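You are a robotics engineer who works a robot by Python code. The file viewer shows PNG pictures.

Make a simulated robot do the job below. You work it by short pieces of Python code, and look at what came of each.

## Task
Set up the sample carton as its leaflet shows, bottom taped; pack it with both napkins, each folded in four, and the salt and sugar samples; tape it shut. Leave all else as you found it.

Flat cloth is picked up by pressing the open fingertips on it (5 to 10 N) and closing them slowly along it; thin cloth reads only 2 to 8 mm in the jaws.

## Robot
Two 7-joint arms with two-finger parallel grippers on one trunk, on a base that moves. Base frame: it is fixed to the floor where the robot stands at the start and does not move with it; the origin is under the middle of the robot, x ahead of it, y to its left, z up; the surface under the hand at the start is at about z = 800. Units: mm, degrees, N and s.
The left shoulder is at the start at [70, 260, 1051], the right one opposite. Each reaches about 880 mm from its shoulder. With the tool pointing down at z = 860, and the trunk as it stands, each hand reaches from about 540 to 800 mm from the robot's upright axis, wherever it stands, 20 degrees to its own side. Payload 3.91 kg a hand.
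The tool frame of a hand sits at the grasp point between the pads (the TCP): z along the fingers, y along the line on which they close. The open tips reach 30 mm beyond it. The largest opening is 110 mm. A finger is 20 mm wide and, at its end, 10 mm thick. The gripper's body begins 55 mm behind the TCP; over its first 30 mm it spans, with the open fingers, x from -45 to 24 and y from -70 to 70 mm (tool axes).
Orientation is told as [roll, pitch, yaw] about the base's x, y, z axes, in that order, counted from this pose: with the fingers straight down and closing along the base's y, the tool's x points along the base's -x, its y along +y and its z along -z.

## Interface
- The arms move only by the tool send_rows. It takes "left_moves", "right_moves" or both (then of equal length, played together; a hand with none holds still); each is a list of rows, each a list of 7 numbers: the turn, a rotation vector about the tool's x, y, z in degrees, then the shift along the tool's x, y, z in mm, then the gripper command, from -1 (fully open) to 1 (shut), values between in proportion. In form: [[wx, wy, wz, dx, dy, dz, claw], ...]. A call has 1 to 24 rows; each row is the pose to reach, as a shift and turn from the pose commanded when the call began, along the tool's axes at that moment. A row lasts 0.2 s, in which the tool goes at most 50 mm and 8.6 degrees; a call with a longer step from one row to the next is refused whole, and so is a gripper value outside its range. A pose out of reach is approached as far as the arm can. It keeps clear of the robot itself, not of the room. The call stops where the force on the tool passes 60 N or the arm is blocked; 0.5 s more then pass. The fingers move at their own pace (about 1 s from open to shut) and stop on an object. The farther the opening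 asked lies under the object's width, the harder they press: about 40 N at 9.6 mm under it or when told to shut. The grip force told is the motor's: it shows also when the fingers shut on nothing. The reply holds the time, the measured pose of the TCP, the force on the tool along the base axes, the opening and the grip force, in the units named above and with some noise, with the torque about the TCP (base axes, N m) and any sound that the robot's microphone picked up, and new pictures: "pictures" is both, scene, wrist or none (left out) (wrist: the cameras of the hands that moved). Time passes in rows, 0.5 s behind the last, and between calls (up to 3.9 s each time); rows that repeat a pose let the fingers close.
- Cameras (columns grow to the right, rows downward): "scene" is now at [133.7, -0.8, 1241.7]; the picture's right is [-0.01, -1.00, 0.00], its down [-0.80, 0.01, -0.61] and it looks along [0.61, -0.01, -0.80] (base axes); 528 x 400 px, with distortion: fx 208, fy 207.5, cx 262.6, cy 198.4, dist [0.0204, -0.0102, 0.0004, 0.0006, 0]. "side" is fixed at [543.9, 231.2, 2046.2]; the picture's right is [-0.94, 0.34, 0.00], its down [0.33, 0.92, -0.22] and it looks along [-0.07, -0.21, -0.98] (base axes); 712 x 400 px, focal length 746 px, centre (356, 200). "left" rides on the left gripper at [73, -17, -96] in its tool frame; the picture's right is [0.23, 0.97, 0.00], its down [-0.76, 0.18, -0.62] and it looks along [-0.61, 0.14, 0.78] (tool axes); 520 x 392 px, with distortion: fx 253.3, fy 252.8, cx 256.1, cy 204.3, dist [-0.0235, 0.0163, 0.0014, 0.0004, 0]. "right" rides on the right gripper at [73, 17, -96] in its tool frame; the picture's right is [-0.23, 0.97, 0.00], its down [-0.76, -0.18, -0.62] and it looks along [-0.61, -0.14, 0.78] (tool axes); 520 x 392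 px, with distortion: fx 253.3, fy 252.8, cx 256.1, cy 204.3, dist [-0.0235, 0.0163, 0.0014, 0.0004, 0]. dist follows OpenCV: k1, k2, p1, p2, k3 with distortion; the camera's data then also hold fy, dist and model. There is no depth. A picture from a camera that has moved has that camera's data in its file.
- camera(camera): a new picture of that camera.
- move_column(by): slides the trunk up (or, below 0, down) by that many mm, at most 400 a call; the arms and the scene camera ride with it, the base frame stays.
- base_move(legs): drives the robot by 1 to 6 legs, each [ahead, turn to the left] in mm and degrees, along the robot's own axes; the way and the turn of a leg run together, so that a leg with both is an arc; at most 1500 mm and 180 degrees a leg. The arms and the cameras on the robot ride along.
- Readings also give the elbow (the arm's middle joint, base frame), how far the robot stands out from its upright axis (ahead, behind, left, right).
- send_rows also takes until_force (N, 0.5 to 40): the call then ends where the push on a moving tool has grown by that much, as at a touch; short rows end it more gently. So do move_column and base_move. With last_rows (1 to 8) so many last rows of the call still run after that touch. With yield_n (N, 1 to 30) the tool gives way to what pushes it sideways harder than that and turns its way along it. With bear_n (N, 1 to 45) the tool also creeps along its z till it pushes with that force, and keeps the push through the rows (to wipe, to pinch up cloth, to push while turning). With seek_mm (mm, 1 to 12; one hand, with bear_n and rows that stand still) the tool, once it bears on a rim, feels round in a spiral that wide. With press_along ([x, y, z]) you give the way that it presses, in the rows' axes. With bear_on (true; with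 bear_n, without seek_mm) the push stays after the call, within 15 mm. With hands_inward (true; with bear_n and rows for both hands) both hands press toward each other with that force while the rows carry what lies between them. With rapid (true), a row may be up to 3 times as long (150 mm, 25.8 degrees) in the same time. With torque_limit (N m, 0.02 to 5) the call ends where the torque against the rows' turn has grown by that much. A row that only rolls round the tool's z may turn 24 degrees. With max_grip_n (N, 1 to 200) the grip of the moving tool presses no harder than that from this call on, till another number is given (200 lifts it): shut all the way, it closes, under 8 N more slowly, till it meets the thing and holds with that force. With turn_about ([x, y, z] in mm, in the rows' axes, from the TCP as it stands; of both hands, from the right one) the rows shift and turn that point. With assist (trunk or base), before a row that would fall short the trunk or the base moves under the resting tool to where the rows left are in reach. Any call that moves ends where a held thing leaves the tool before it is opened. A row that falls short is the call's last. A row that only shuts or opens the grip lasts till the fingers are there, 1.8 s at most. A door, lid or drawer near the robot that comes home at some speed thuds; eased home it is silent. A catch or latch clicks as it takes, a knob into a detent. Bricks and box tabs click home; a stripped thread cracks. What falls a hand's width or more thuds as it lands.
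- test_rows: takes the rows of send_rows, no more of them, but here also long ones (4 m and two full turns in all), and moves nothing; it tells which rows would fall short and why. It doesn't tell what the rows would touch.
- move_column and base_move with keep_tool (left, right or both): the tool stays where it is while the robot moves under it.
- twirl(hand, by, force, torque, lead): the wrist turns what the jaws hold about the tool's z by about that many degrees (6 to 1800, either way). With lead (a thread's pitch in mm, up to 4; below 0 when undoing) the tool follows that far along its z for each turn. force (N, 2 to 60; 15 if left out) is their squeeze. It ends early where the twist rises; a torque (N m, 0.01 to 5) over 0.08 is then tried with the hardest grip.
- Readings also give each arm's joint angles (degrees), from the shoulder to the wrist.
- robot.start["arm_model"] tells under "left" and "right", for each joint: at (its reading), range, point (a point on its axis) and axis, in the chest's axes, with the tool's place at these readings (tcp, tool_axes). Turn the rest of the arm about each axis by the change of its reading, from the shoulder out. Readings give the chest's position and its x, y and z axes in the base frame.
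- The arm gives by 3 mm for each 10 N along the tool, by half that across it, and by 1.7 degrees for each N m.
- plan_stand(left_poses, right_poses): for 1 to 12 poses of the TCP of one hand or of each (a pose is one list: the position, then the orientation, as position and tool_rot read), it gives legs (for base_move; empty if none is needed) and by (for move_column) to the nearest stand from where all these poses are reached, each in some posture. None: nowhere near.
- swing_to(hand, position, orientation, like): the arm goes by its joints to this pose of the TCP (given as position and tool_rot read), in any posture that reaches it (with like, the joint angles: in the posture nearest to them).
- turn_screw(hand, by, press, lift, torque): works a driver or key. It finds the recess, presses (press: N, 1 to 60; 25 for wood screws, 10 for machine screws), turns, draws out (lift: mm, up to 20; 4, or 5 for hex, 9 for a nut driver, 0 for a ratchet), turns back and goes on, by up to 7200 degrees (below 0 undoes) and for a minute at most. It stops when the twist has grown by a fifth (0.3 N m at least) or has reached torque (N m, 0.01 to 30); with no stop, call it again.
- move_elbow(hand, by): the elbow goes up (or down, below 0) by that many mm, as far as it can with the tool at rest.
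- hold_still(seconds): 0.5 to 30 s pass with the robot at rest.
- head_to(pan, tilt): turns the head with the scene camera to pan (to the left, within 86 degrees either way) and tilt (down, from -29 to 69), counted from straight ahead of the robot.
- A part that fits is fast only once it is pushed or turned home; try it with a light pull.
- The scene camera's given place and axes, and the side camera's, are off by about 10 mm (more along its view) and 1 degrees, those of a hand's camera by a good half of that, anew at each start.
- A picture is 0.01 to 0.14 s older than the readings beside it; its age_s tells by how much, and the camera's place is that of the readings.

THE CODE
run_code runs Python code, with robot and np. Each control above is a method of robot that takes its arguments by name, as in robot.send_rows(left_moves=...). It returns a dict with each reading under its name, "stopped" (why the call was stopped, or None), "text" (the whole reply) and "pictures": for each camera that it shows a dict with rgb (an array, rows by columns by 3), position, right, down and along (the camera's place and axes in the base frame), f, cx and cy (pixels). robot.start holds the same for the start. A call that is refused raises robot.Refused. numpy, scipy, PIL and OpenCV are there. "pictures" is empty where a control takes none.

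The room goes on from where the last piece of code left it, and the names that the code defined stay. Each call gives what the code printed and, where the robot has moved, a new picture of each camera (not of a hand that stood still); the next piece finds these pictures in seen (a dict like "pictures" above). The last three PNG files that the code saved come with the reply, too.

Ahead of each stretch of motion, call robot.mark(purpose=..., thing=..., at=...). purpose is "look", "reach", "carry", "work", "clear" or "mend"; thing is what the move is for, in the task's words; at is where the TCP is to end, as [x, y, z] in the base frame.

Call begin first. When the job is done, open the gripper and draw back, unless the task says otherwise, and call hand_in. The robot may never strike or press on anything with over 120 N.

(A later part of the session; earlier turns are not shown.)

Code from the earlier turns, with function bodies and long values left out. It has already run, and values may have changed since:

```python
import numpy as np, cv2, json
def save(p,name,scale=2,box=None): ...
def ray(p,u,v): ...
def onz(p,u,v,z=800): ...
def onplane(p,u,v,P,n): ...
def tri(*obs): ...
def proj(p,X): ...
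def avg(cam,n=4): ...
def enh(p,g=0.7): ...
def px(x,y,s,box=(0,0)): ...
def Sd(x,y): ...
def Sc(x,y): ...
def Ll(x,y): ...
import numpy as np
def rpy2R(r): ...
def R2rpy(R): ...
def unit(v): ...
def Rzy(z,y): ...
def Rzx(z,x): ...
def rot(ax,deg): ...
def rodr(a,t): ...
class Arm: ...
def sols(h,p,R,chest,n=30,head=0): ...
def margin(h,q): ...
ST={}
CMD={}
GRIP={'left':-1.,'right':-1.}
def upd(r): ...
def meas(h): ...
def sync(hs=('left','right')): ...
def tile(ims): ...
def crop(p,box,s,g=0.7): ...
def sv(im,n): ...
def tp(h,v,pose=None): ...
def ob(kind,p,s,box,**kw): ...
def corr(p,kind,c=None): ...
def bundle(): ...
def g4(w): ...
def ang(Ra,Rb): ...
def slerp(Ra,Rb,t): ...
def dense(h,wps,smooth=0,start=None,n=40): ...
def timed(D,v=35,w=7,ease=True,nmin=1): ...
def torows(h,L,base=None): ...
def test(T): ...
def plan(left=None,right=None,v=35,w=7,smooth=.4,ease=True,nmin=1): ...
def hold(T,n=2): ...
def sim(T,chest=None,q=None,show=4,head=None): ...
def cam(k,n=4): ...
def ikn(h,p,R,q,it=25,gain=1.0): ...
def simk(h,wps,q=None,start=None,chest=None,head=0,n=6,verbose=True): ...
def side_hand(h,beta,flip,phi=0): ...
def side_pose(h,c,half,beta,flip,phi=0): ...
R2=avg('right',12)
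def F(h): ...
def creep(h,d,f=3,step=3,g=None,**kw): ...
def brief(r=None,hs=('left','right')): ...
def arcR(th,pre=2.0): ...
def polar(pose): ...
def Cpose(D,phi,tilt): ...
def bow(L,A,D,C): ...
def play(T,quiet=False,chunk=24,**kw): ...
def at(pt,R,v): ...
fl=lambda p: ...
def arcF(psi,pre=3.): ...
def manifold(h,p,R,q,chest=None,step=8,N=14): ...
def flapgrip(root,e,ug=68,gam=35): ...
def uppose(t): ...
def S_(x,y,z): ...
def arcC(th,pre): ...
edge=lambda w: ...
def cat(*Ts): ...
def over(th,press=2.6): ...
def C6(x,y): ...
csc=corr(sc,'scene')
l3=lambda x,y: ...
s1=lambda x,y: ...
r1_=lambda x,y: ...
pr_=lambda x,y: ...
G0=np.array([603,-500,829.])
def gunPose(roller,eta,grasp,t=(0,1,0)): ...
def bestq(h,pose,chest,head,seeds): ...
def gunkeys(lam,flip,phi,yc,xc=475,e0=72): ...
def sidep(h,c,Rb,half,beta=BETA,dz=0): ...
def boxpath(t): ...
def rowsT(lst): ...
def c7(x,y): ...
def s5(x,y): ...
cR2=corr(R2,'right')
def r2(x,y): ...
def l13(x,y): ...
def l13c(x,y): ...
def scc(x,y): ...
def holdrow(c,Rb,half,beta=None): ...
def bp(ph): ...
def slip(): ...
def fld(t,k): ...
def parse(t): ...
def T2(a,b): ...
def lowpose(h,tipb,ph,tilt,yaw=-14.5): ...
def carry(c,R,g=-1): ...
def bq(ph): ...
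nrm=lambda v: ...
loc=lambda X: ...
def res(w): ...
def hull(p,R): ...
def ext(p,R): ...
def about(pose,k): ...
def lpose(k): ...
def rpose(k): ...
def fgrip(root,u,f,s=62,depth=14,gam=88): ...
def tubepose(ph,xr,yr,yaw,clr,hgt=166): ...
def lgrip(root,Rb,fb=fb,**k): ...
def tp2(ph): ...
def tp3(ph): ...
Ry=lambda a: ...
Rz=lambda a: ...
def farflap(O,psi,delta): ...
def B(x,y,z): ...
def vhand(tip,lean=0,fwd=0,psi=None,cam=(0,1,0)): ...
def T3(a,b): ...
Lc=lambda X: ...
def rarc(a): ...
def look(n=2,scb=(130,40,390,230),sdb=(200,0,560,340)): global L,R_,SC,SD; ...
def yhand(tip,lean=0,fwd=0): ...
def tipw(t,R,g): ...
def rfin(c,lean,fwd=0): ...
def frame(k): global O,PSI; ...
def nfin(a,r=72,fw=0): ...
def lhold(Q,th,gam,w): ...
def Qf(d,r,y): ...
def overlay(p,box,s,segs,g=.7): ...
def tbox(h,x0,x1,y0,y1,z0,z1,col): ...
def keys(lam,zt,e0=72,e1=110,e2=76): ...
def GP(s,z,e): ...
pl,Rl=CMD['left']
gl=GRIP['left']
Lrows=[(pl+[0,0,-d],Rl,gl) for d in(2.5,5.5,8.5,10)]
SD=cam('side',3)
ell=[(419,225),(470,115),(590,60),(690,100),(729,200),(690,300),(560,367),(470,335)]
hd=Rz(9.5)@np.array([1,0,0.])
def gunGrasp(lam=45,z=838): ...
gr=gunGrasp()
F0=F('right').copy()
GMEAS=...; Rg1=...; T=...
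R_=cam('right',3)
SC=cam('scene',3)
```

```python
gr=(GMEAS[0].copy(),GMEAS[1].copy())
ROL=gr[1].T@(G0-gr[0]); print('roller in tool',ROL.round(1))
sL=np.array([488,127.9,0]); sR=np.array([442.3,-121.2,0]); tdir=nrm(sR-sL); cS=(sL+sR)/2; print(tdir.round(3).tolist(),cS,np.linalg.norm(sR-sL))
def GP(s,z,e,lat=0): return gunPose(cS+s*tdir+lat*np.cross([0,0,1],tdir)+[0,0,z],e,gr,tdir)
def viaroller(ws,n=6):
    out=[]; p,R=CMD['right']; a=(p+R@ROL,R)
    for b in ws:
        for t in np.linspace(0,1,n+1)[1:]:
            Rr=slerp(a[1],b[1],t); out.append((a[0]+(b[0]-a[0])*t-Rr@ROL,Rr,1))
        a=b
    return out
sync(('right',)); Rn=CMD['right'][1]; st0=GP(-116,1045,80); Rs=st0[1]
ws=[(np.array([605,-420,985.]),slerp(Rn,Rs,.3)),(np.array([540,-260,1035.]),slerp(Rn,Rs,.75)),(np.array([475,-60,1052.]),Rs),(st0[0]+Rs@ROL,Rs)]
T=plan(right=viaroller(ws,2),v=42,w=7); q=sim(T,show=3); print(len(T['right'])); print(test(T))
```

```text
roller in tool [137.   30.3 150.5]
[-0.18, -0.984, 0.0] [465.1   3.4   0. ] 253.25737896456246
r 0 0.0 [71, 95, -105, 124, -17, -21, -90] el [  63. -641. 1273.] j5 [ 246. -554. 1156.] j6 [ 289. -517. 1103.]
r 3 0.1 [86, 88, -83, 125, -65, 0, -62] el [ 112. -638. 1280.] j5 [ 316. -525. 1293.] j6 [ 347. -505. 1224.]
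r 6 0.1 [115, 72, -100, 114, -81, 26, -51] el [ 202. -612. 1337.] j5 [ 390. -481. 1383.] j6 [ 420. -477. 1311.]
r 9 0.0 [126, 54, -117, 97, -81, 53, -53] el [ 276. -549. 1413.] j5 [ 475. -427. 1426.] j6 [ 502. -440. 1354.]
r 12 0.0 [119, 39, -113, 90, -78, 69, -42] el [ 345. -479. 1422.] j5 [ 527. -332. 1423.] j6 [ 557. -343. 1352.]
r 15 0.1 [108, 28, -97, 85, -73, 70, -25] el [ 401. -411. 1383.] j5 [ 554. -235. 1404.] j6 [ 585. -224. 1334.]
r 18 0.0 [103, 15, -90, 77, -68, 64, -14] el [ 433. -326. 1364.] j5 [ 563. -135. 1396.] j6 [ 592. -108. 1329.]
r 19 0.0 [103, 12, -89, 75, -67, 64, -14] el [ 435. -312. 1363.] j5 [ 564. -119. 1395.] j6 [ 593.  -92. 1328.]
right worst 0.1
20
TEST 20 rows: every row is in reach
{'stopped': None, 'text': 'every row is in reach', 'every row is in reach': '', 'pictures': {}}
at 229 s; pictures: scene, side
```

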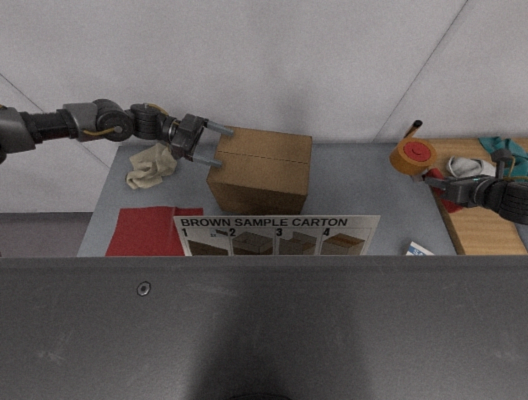

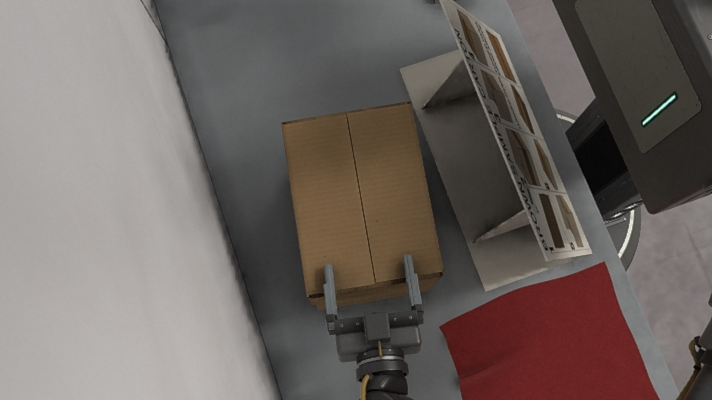

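```python
robot.mark(purpose='carry',thing='tape gun',at=fl(st0[0]))
r=play(T); brief(None,('left',))
R_=cam('right',3); SC=cam('scene',6); SD=cam('side',4); L=cam('left',4)
def gunsegs(pose=None):
    p,R=pose or meas('right'); M=R@gr[1].T; W=lambda X:p+M@(np.array(X,float)-gr[0]); S=[]
    th=np.linspace(0,2*np.pi,25)
    for z in(805,853):
        S.append(([W([603+11.5*np.cos(t),-500+11.5*np.sin(t),z]) for t in th],'cyan')); S.append(([W([491+54*np.cos(t),-460+54*np.sin(t),z]) for t in th],'yellow'))
    S.append(([W([589.7,-478.5,805]),W([589.7,-478.5,853])],'magenta')); return S
sv(tile([overlay(SC,(180,50,290,180),7,gunsegs()),crop(SC,(180,50,290,180),7)]),'a.png'); sv(overlay(SD,(280,160,470,350),6,gunsegs()),'b.png'); sv(overlay(L,(100,80,440,280),4,gunsegs()),'c.png')
```

```text
NOTE ['stops so far: 1, the hardest at 67 N']
stopped: None | clock 233.9
R [476.6, 14.9, 1224.2] [-47.6, -32.8, -159.3] F [0.5, -0.1, -4.0] M [-0.34, 0.05, 0.0] w 21.8 40.2 q [105, 13, -94, 78, -60, 65, -8]
L [495.3, 125.9, 1015.0] [0.3, -76.5, -103.1] F [1.0, 0.2, 18.0] M [-0.44, 0.21, -0.13] w 100.2 0.2 q [78, 45, -109, 94, -6, 48, 58]
at 234 s; pictures: scene, right, side, a.png, b.png, c.png
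```

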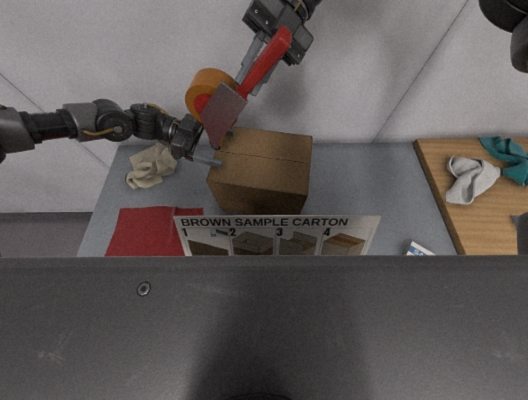

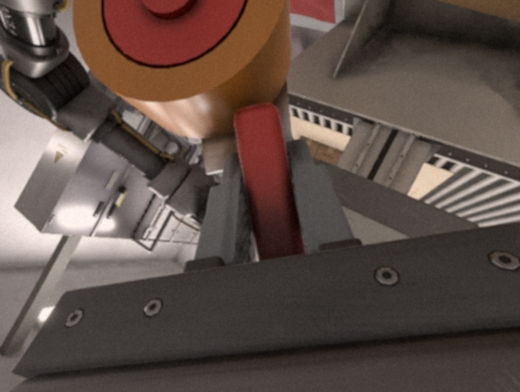

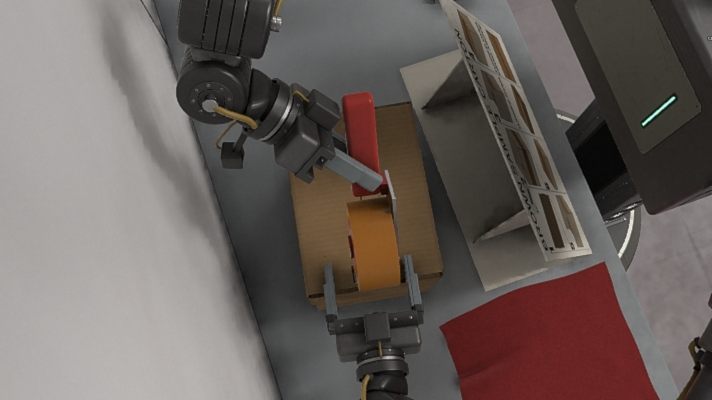

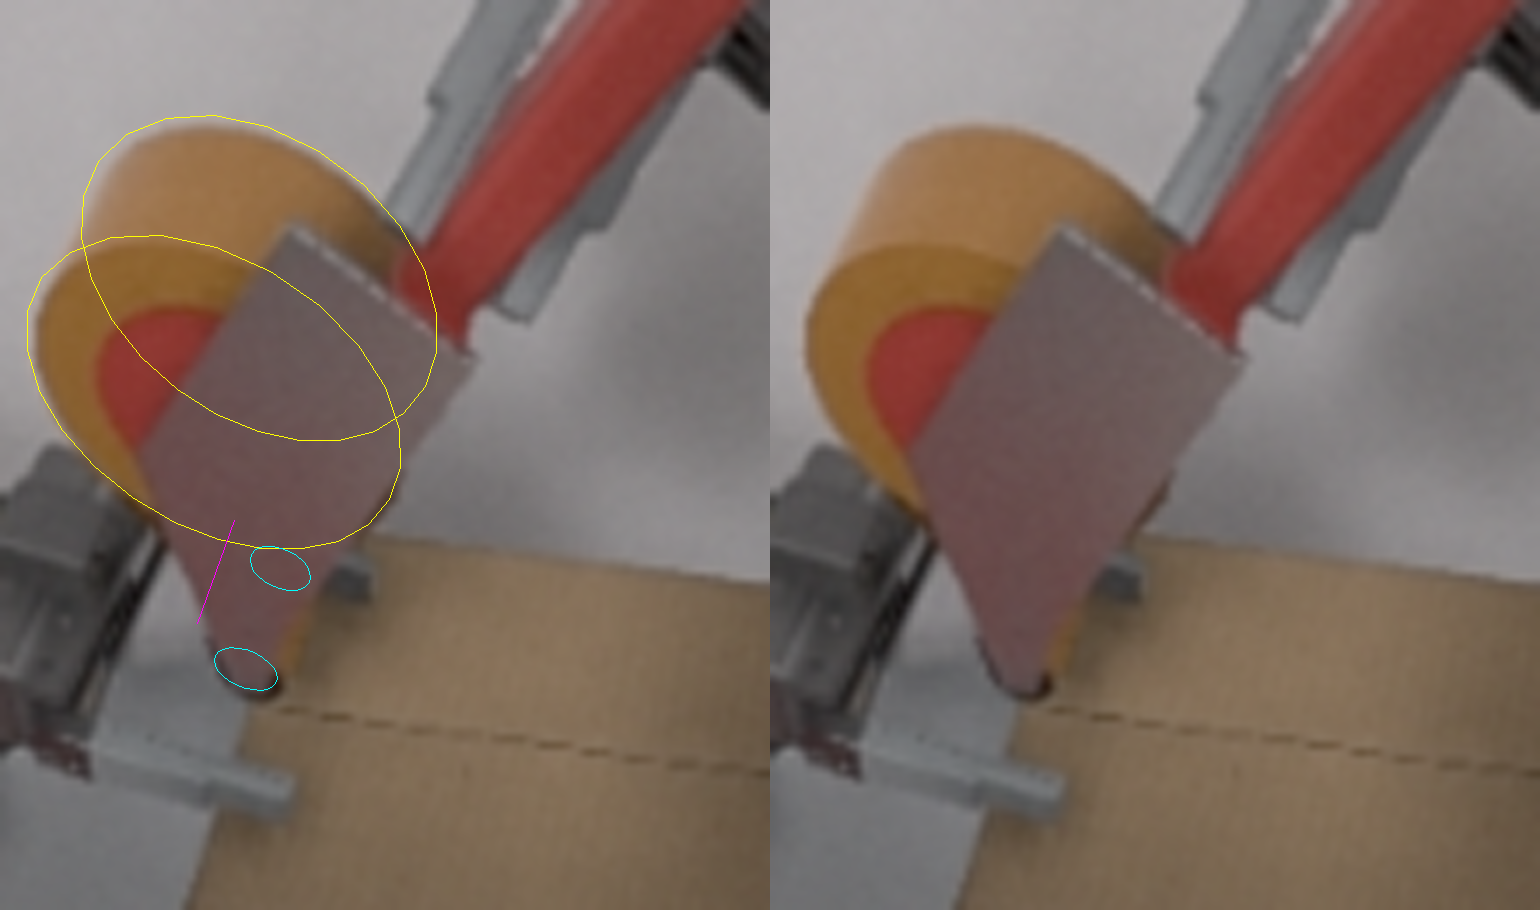

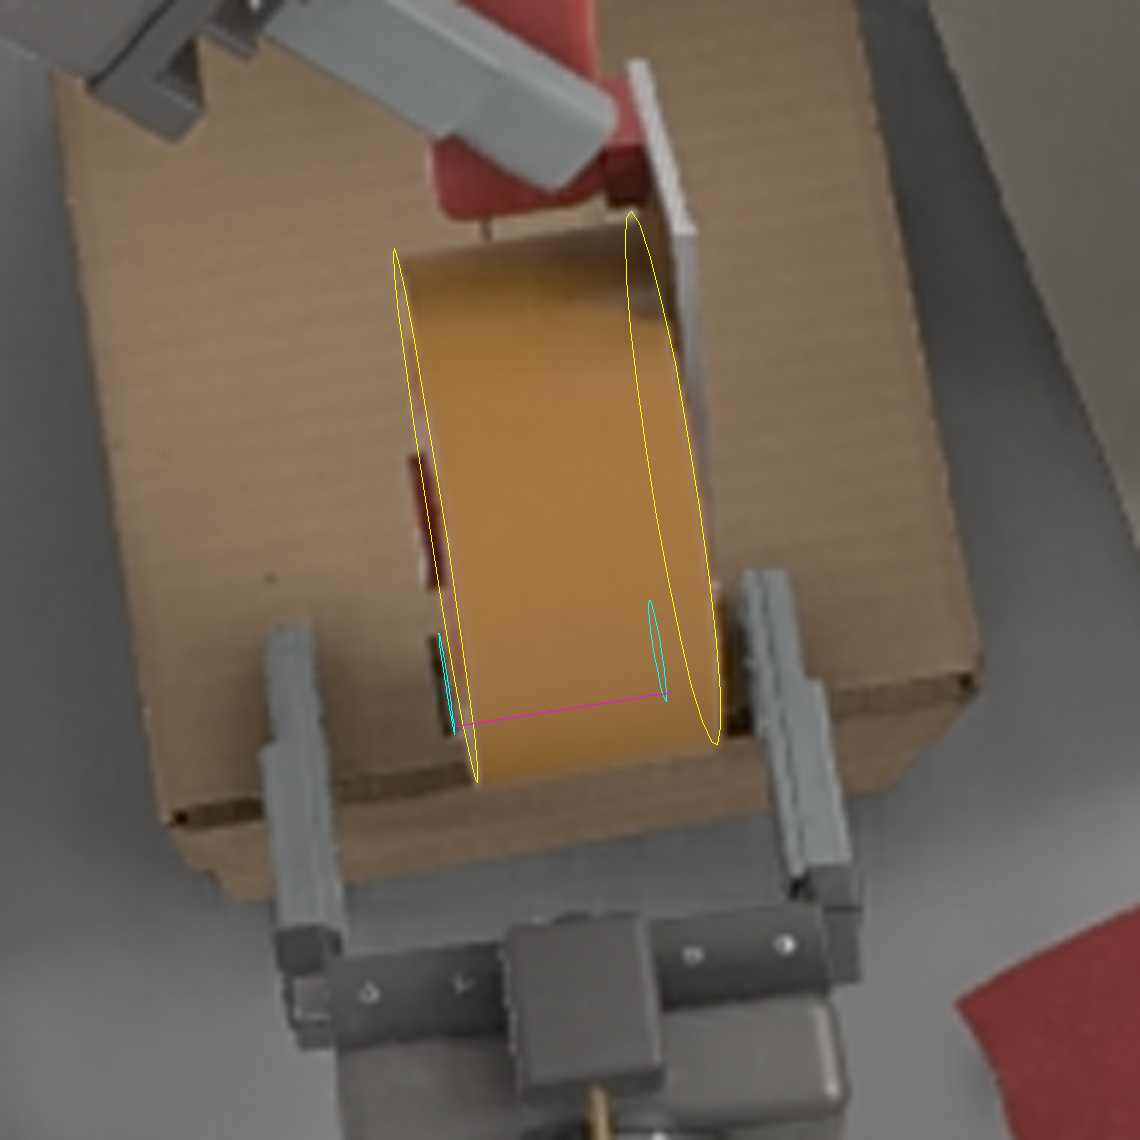

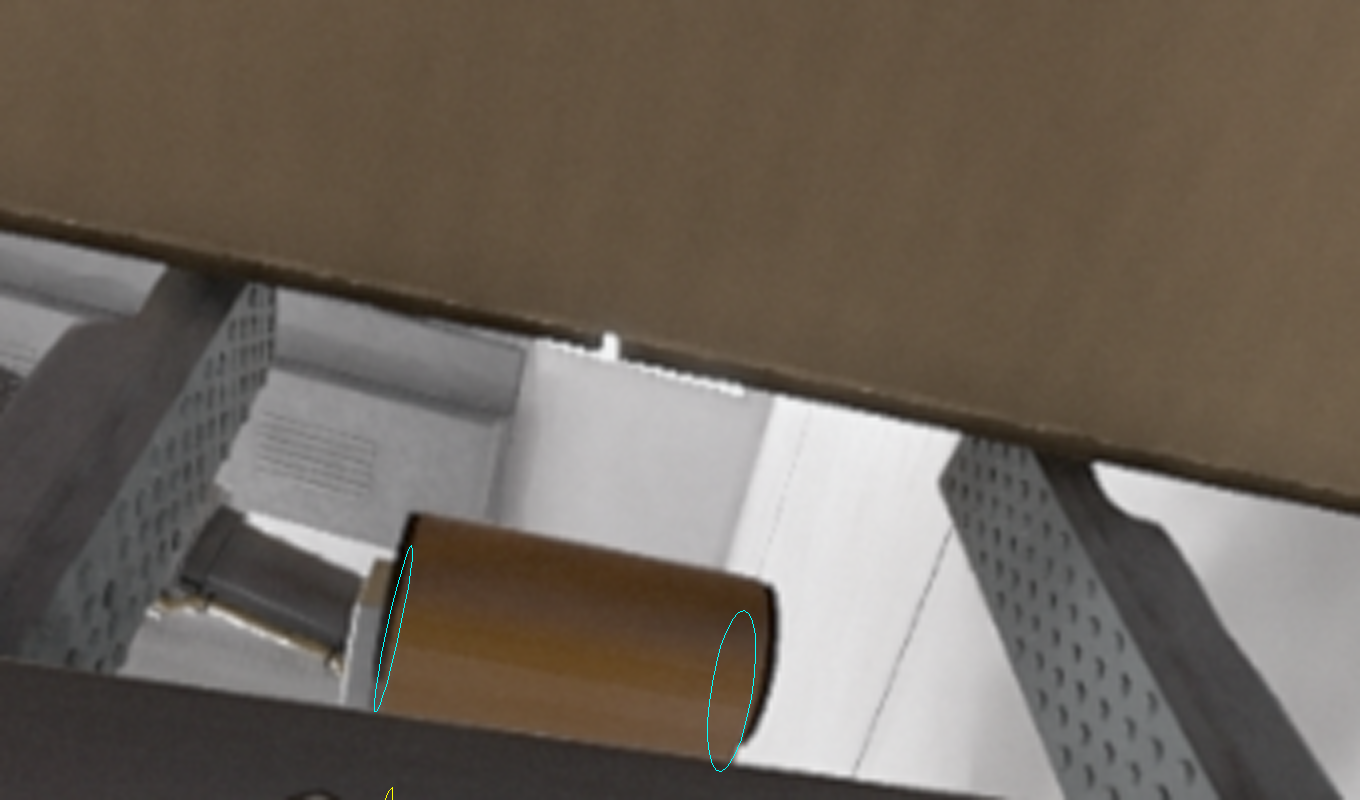

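```python
def rectify(p,S=3.2,g=.8):
    o=np.array([268,184,1062.]); ey=np.array([0,-1,0.]); ed=nrm(np.array([110,0,800.])-[268,0,1062])
    uu,vv=np.meshgrid(np.arange(-5,430,1/S),np.arange(-5,310,1/S)); X=o+uu[...,None]*ey+vv[...,None]*ed
    uv=proj(p,X.reshape(-1,3)).reshape(*uu.shape,2).astype(np.float32)
    return np.clip(cv2.remap(enh(p,g).astype(np.float32),uv[...,0],uv[...,1],cv2.INTER_CUBIC),0,255).astype(np.uint8)
sv(rectify(csc),'a.png'); sv(rectify(avg('side',8) if False else cam('side',10)),'b.png')
```

```text
at 234 s; pictures: a.png, b.png
```

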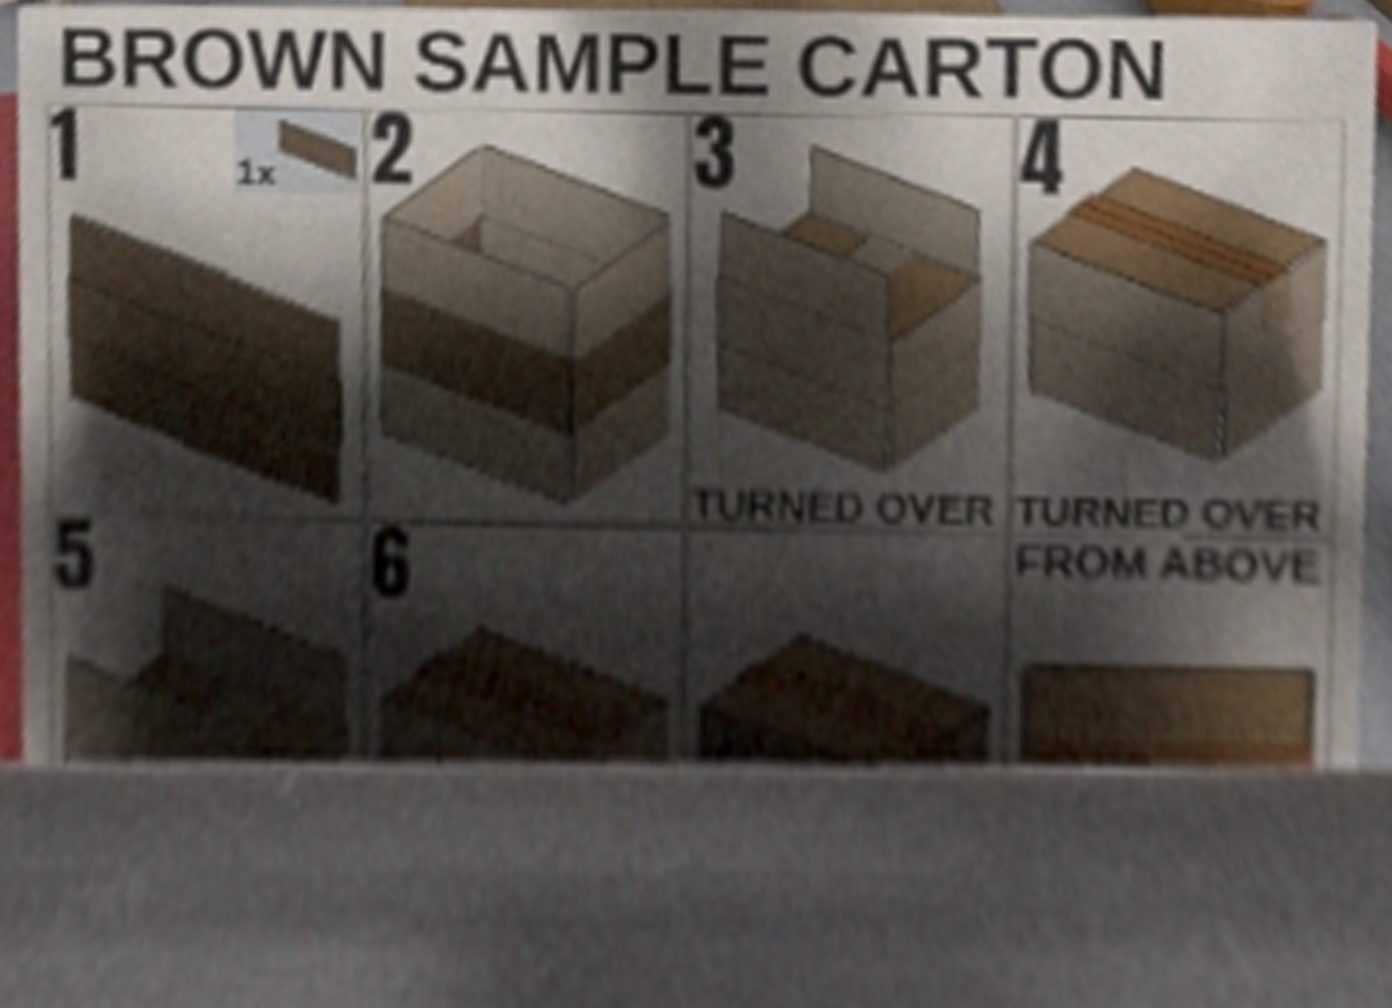

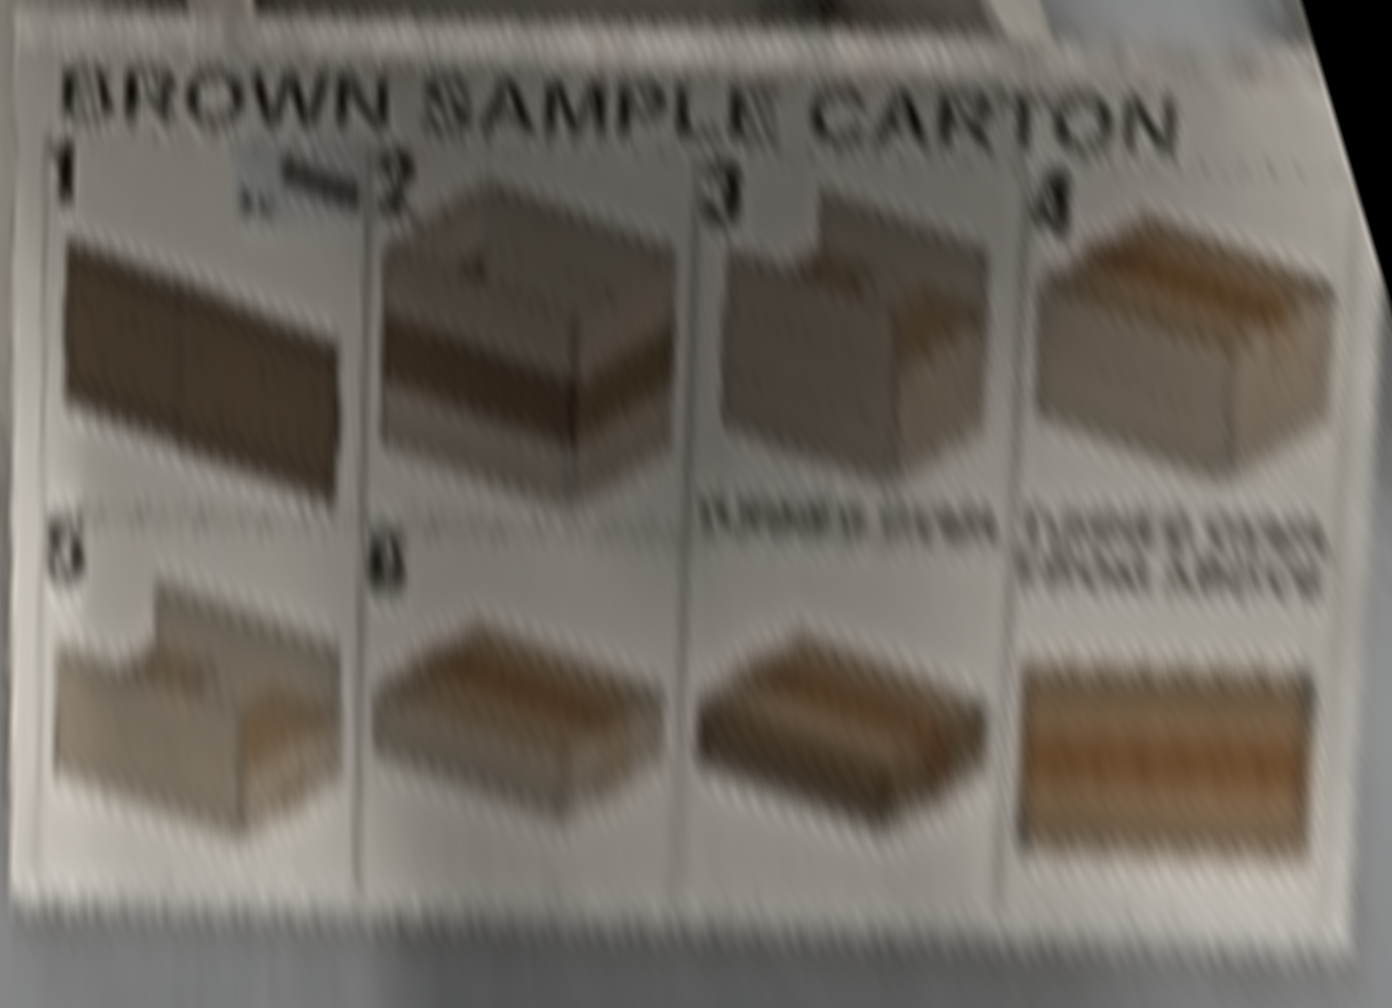

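```python
def sat(im,k=3,blur=3):
    f=cv2.GaussianBlur(im.astype(np.float32),(0,0),blur); g=f.mean(2,keepdims=True); c=(f-g)/(g+5); c-=np.median(c[:40,-60:],(0,1))*0
    return np.clip(150*(1+k*c),0,255).astype(np.uint8)
A=rectify(csc,S=6,g=.6); a=A[200:900,1900:2550]
SDa=cam('side',16); Bm=rectify(SDa,S=6,g=.6); b=Bm[1050:1700,650:2550]
sv(tile([a,sat(a,4,4)]),'a.png'); sv(np.vstack([b,sat(b,4,4)]),'b.png')
SCa=cam('scene',12); sv(crop(SCa,(315,220,375,260),18),'c.png')
```

```text
at 234 s; pictures: a.png, b.png, c.png
```

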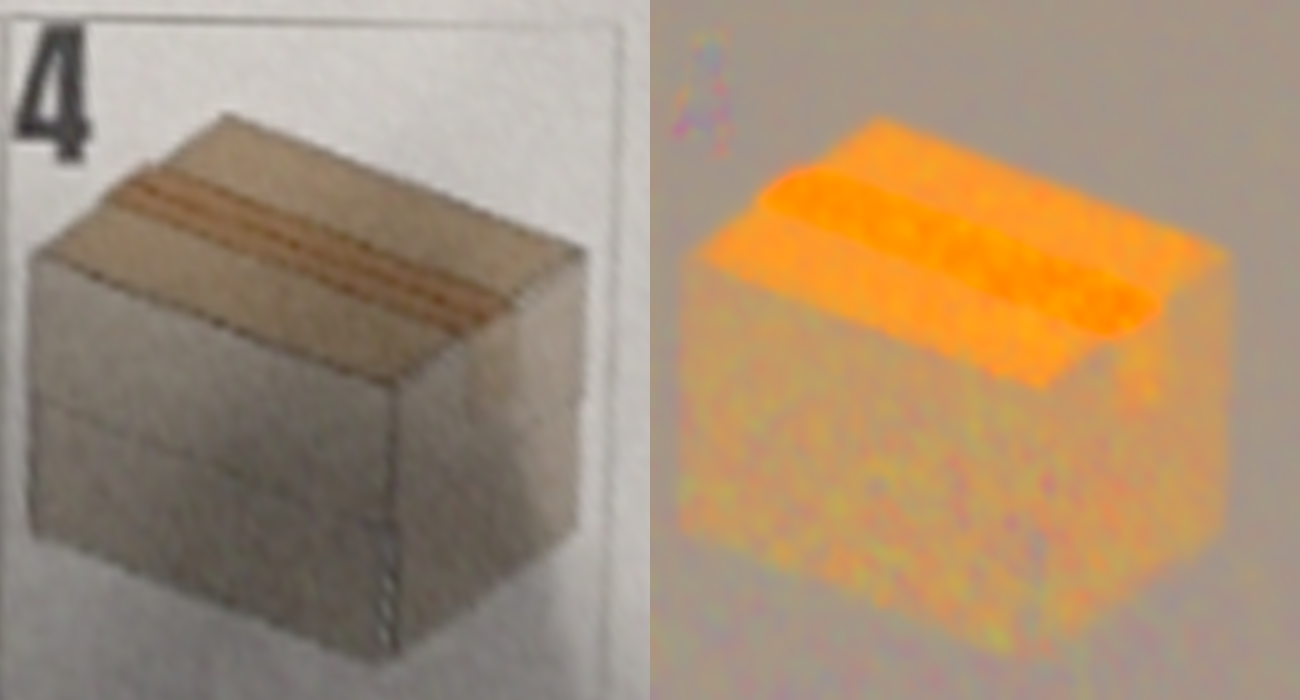

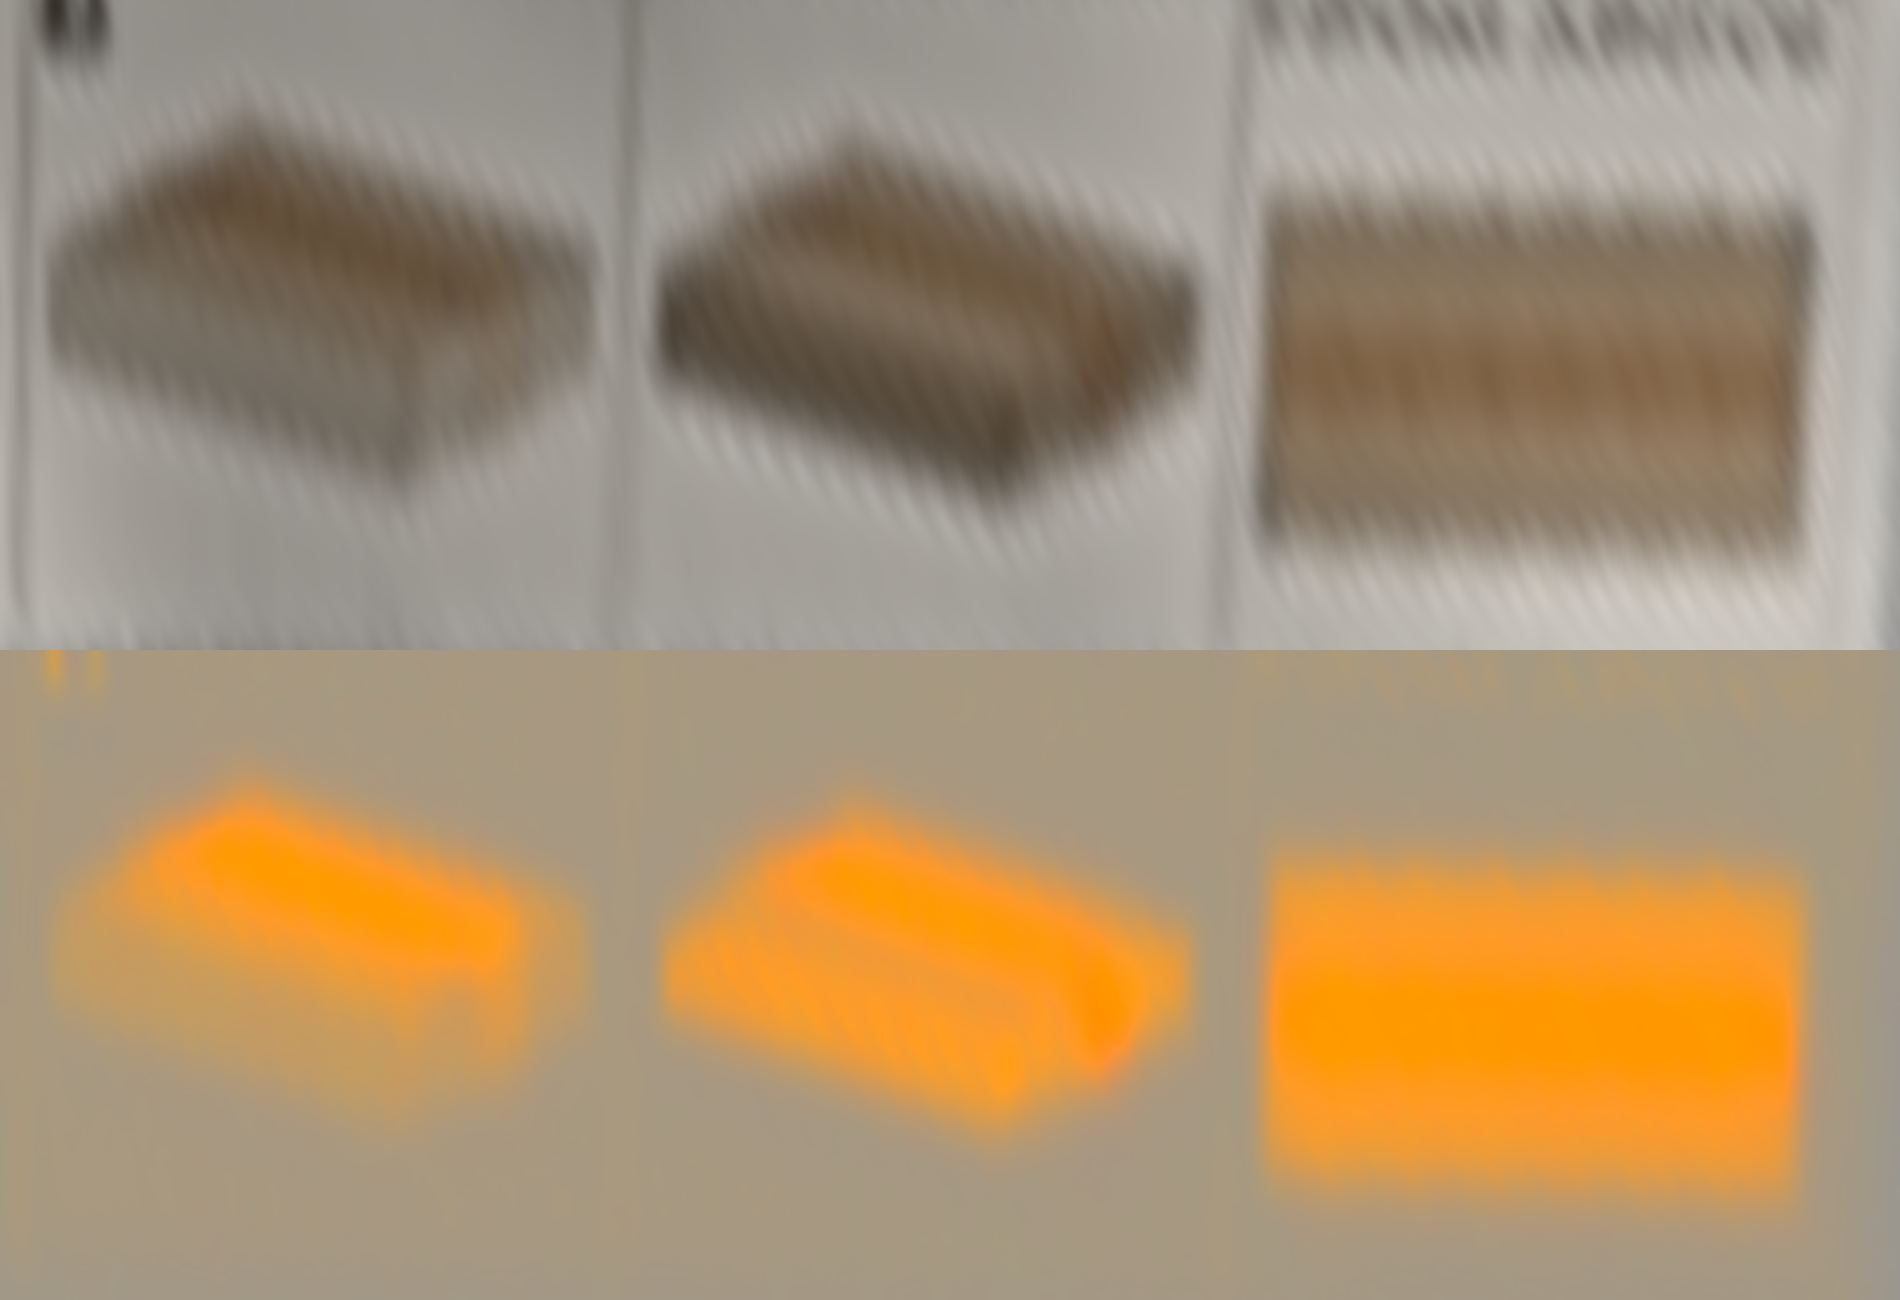

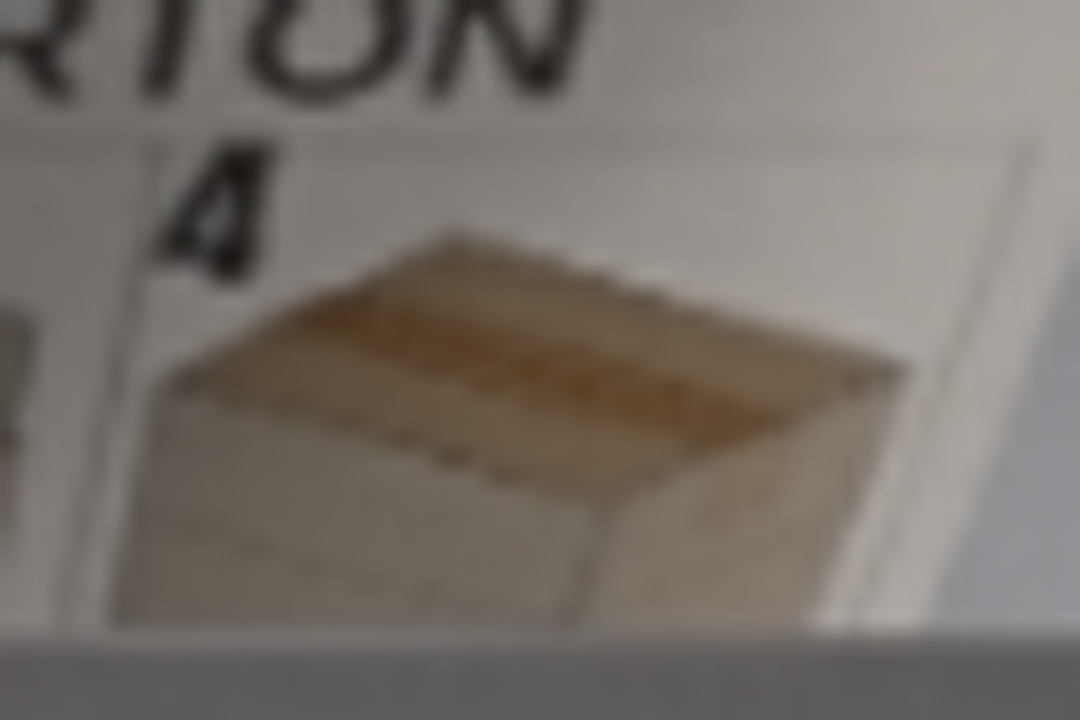

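```python
import inspect
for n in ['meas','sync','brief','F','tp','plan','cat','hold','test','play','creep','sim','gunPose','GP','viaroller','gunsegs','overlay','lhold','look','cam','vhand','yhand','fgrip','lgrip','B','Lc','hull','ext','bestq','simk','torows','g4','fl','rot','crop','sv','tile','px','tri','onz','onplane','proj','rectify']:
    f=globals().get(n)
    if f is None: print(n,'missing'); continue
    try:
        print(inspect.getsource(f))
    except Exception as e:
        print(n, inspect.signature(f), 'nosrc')
look()
```

```text
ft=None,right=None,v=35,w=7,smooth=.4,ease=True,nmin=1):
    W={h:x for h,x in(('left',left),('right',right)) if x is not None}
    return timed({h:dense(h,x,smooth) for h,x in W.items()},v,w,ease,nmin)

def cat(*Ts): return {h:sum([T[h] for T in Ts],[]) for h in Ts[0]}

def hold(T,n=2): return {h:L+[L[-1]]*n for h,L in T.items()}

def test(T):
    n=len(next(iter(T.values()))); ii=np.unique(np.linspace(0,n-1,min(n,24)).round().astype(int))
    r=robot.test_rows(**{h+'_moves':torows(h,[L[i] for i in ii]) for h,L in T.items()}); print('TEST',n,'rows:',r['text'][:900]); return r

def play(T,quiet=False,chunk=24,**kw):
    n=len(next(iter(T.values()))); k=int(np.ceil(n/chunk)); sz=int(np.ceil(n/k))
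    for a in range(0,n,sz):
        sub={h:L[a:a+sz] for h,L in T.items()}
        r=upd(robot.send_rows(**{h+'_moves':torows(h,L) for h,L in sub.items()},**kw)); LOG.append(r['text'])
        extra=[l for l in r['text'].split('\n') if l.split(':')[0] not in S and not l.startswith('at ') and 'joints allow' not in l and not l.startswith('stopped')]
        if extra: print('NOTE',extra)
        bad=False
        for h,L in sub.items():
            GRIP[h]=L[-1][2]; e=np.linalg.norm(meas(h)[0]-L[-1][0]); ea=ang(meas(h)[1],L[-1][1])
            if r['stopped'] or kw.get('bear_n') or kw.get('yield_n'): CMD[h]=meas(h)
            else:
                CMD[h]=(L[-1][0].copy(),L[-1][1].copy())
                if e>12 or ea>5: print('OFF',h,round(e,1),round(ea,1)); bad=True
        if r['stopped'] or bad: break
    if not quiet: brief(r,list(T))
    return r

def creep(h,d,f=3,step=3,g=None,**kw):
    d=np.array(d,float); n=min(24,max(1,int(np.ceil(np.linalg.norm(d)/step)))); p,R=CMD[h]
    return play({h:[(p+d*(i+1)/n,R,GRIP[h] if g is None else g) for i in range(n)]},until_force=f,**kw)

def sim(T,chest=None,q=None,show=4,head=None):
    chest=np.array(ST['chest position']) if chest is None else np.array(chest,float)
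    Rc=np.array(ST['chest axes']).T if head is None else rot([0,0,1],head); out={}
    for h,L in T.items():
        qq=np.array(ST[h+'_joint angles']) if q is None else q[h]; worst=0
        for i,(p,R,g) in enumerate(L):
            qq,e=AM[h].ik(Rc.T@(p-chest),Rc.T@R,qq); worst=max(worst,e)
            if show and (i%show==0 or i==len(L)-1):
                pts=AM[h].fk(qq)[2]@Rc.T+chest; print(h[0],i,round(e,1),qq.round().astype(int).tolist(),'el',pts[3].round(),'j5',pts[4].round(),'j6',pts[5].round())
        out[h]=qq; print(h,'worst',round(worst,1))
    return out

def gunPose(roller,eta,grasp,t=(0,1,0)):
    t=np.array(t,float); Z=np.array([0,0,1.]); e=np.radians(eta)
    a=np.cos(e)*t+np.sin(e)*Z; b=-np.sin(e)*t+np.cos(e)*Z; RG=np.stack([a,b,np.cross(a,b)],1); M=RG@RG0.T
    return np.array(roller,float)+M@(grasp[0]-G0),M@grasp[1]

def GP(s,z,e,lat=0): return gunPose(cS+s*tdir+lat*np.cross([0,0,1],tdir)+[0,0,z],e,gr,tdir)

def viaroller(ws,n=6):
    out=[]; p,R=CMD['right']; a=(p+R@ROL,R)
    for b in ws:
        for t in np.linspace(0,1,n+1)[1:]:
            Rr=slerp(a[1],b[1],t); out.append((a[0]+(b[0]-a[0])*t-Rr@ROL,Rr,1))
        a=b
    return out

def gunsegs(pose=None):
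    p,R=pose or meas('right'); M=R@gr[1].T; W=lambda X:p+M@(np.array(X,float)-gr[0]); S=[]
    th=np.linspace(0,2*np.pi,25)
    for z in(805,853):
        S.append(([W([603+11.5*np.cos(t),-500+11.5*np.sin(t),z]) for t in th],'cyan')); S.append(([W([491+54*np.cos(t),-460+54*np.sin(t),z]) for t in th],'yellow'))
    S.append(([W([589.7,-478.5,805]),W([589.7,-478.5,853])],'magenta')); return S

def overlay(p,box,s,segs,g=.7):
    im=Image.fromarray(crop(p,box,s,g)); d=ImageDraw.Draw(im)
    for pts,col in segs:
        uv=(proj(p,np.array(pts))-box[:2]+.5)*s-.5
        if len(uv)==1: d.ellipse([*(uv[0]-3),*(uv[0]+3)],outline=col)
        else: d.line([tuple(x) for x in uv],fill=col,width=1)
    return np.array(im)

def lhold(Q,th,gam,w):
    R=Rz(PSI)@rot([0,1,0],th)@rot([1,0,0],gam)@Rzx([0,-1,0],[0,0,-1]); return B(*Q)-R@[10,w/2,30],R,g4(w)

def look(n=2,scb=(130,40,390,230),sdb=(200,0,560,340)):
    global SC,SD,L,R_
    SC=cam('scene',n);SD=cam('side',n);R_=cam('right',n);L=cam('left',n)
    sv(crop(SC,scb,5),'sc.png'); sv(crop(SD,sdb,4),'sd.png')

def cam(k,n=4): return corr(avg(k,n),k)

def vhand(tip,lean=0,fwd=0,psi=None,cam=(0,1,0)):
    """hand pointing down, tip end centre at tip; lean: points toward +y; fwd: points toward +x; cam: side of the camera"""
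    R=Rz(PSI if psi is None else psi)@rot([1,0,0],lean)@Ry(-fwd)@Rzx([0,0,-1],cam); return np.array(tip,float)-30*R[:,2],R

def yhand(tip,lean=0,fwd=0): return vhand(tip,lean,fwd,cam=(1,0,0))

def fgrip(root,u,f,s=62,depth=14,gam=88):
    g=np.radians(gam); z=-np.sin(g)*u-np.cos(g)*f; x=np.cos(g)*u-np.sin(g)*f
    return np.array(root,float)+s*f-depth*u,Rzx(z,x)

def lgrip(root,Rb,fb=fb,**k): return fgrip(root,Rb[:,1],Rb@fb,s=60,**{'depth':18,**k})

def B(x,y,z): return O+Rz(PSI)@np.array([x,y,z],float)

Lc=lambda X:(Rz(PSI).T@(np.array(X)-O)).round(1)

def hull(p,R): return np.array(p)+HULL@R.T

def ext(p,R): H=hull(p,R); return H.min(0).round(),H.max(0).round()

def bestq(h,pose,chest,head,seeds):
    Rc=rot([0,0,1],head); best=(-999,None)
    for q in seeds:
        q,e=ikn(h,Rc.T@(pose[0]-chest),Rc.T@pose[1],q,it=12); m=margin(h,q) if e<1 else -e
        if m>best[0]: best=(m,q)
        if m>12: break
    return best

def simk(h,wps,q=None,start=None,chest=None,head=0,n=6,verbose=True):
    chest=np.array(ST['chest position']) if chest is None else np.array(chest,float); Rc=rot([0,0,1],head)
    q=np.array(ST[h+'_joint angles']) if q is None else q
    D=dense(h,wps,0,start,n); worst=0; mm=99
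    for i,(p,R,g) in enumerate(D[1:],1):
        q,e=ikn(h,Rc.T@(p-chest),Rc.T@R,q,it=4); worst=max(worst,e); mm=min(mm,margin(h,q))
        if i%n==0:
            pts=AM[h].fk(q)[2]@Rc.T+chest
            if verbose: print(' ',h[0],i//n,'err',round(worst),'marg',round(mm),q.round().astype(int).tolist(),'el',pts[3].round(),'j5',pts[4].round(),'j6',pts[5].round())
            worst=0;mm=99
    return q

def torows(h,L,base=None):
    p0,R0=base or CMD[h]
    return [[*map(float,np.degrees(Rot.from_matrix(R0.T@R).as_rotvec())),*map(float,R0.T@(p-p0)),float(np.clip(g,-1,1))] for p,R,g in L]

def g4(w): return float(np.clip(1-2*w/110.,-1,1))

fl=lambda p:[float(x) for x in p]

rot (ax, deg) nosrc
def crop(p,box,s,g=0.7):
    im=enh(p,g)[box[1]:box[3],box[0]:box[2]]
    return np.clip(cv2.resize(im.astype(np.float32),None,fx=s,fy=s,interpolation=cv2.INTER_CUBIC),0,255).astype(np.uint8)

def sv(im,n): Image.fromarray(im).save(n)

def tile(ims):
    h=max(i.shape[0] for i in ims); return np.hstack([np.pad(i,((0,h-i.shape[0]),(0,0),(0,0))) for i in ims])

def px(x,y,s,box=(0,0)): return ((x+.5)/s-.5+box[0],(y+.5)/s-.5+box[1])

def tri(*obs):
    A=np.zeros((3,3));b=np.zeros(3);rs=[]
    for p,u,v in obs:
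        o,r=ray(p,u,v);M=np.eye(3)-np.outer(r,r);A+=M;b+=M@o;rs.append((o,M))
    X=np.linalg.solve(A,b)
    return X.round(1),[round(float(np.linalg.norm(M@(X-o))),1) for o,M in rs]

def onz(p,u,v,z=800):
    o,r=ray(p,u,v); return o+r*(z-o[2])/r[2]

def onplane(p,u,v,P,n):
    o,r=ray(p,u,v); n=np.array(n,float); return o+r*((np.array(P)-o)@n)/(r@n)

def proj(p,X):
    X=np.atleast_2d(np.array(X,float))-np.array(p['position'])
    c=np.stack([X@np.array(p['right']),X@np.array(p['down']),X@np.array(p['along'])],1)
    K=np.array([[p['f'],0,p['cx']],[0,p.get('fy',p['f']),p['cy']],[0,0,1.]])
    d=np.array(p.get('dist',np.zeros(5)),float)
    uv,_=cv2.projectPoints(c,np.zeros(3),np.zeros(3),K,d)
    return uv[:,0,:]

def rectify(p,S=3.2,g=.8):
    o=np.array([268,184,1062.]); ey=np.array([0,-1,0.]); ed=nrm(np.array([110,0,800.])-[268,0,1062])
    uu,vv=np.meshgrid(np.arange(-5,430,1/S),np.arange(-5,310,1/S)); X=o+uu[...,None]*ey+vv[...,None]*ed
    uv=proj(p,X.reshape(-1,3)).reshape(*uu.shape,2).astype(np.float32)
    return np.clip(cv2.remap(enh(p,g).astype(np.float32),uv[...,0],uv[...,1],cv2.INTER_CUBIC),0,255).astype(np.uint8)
at 234 s; pictures: sc.png, sd.png
```

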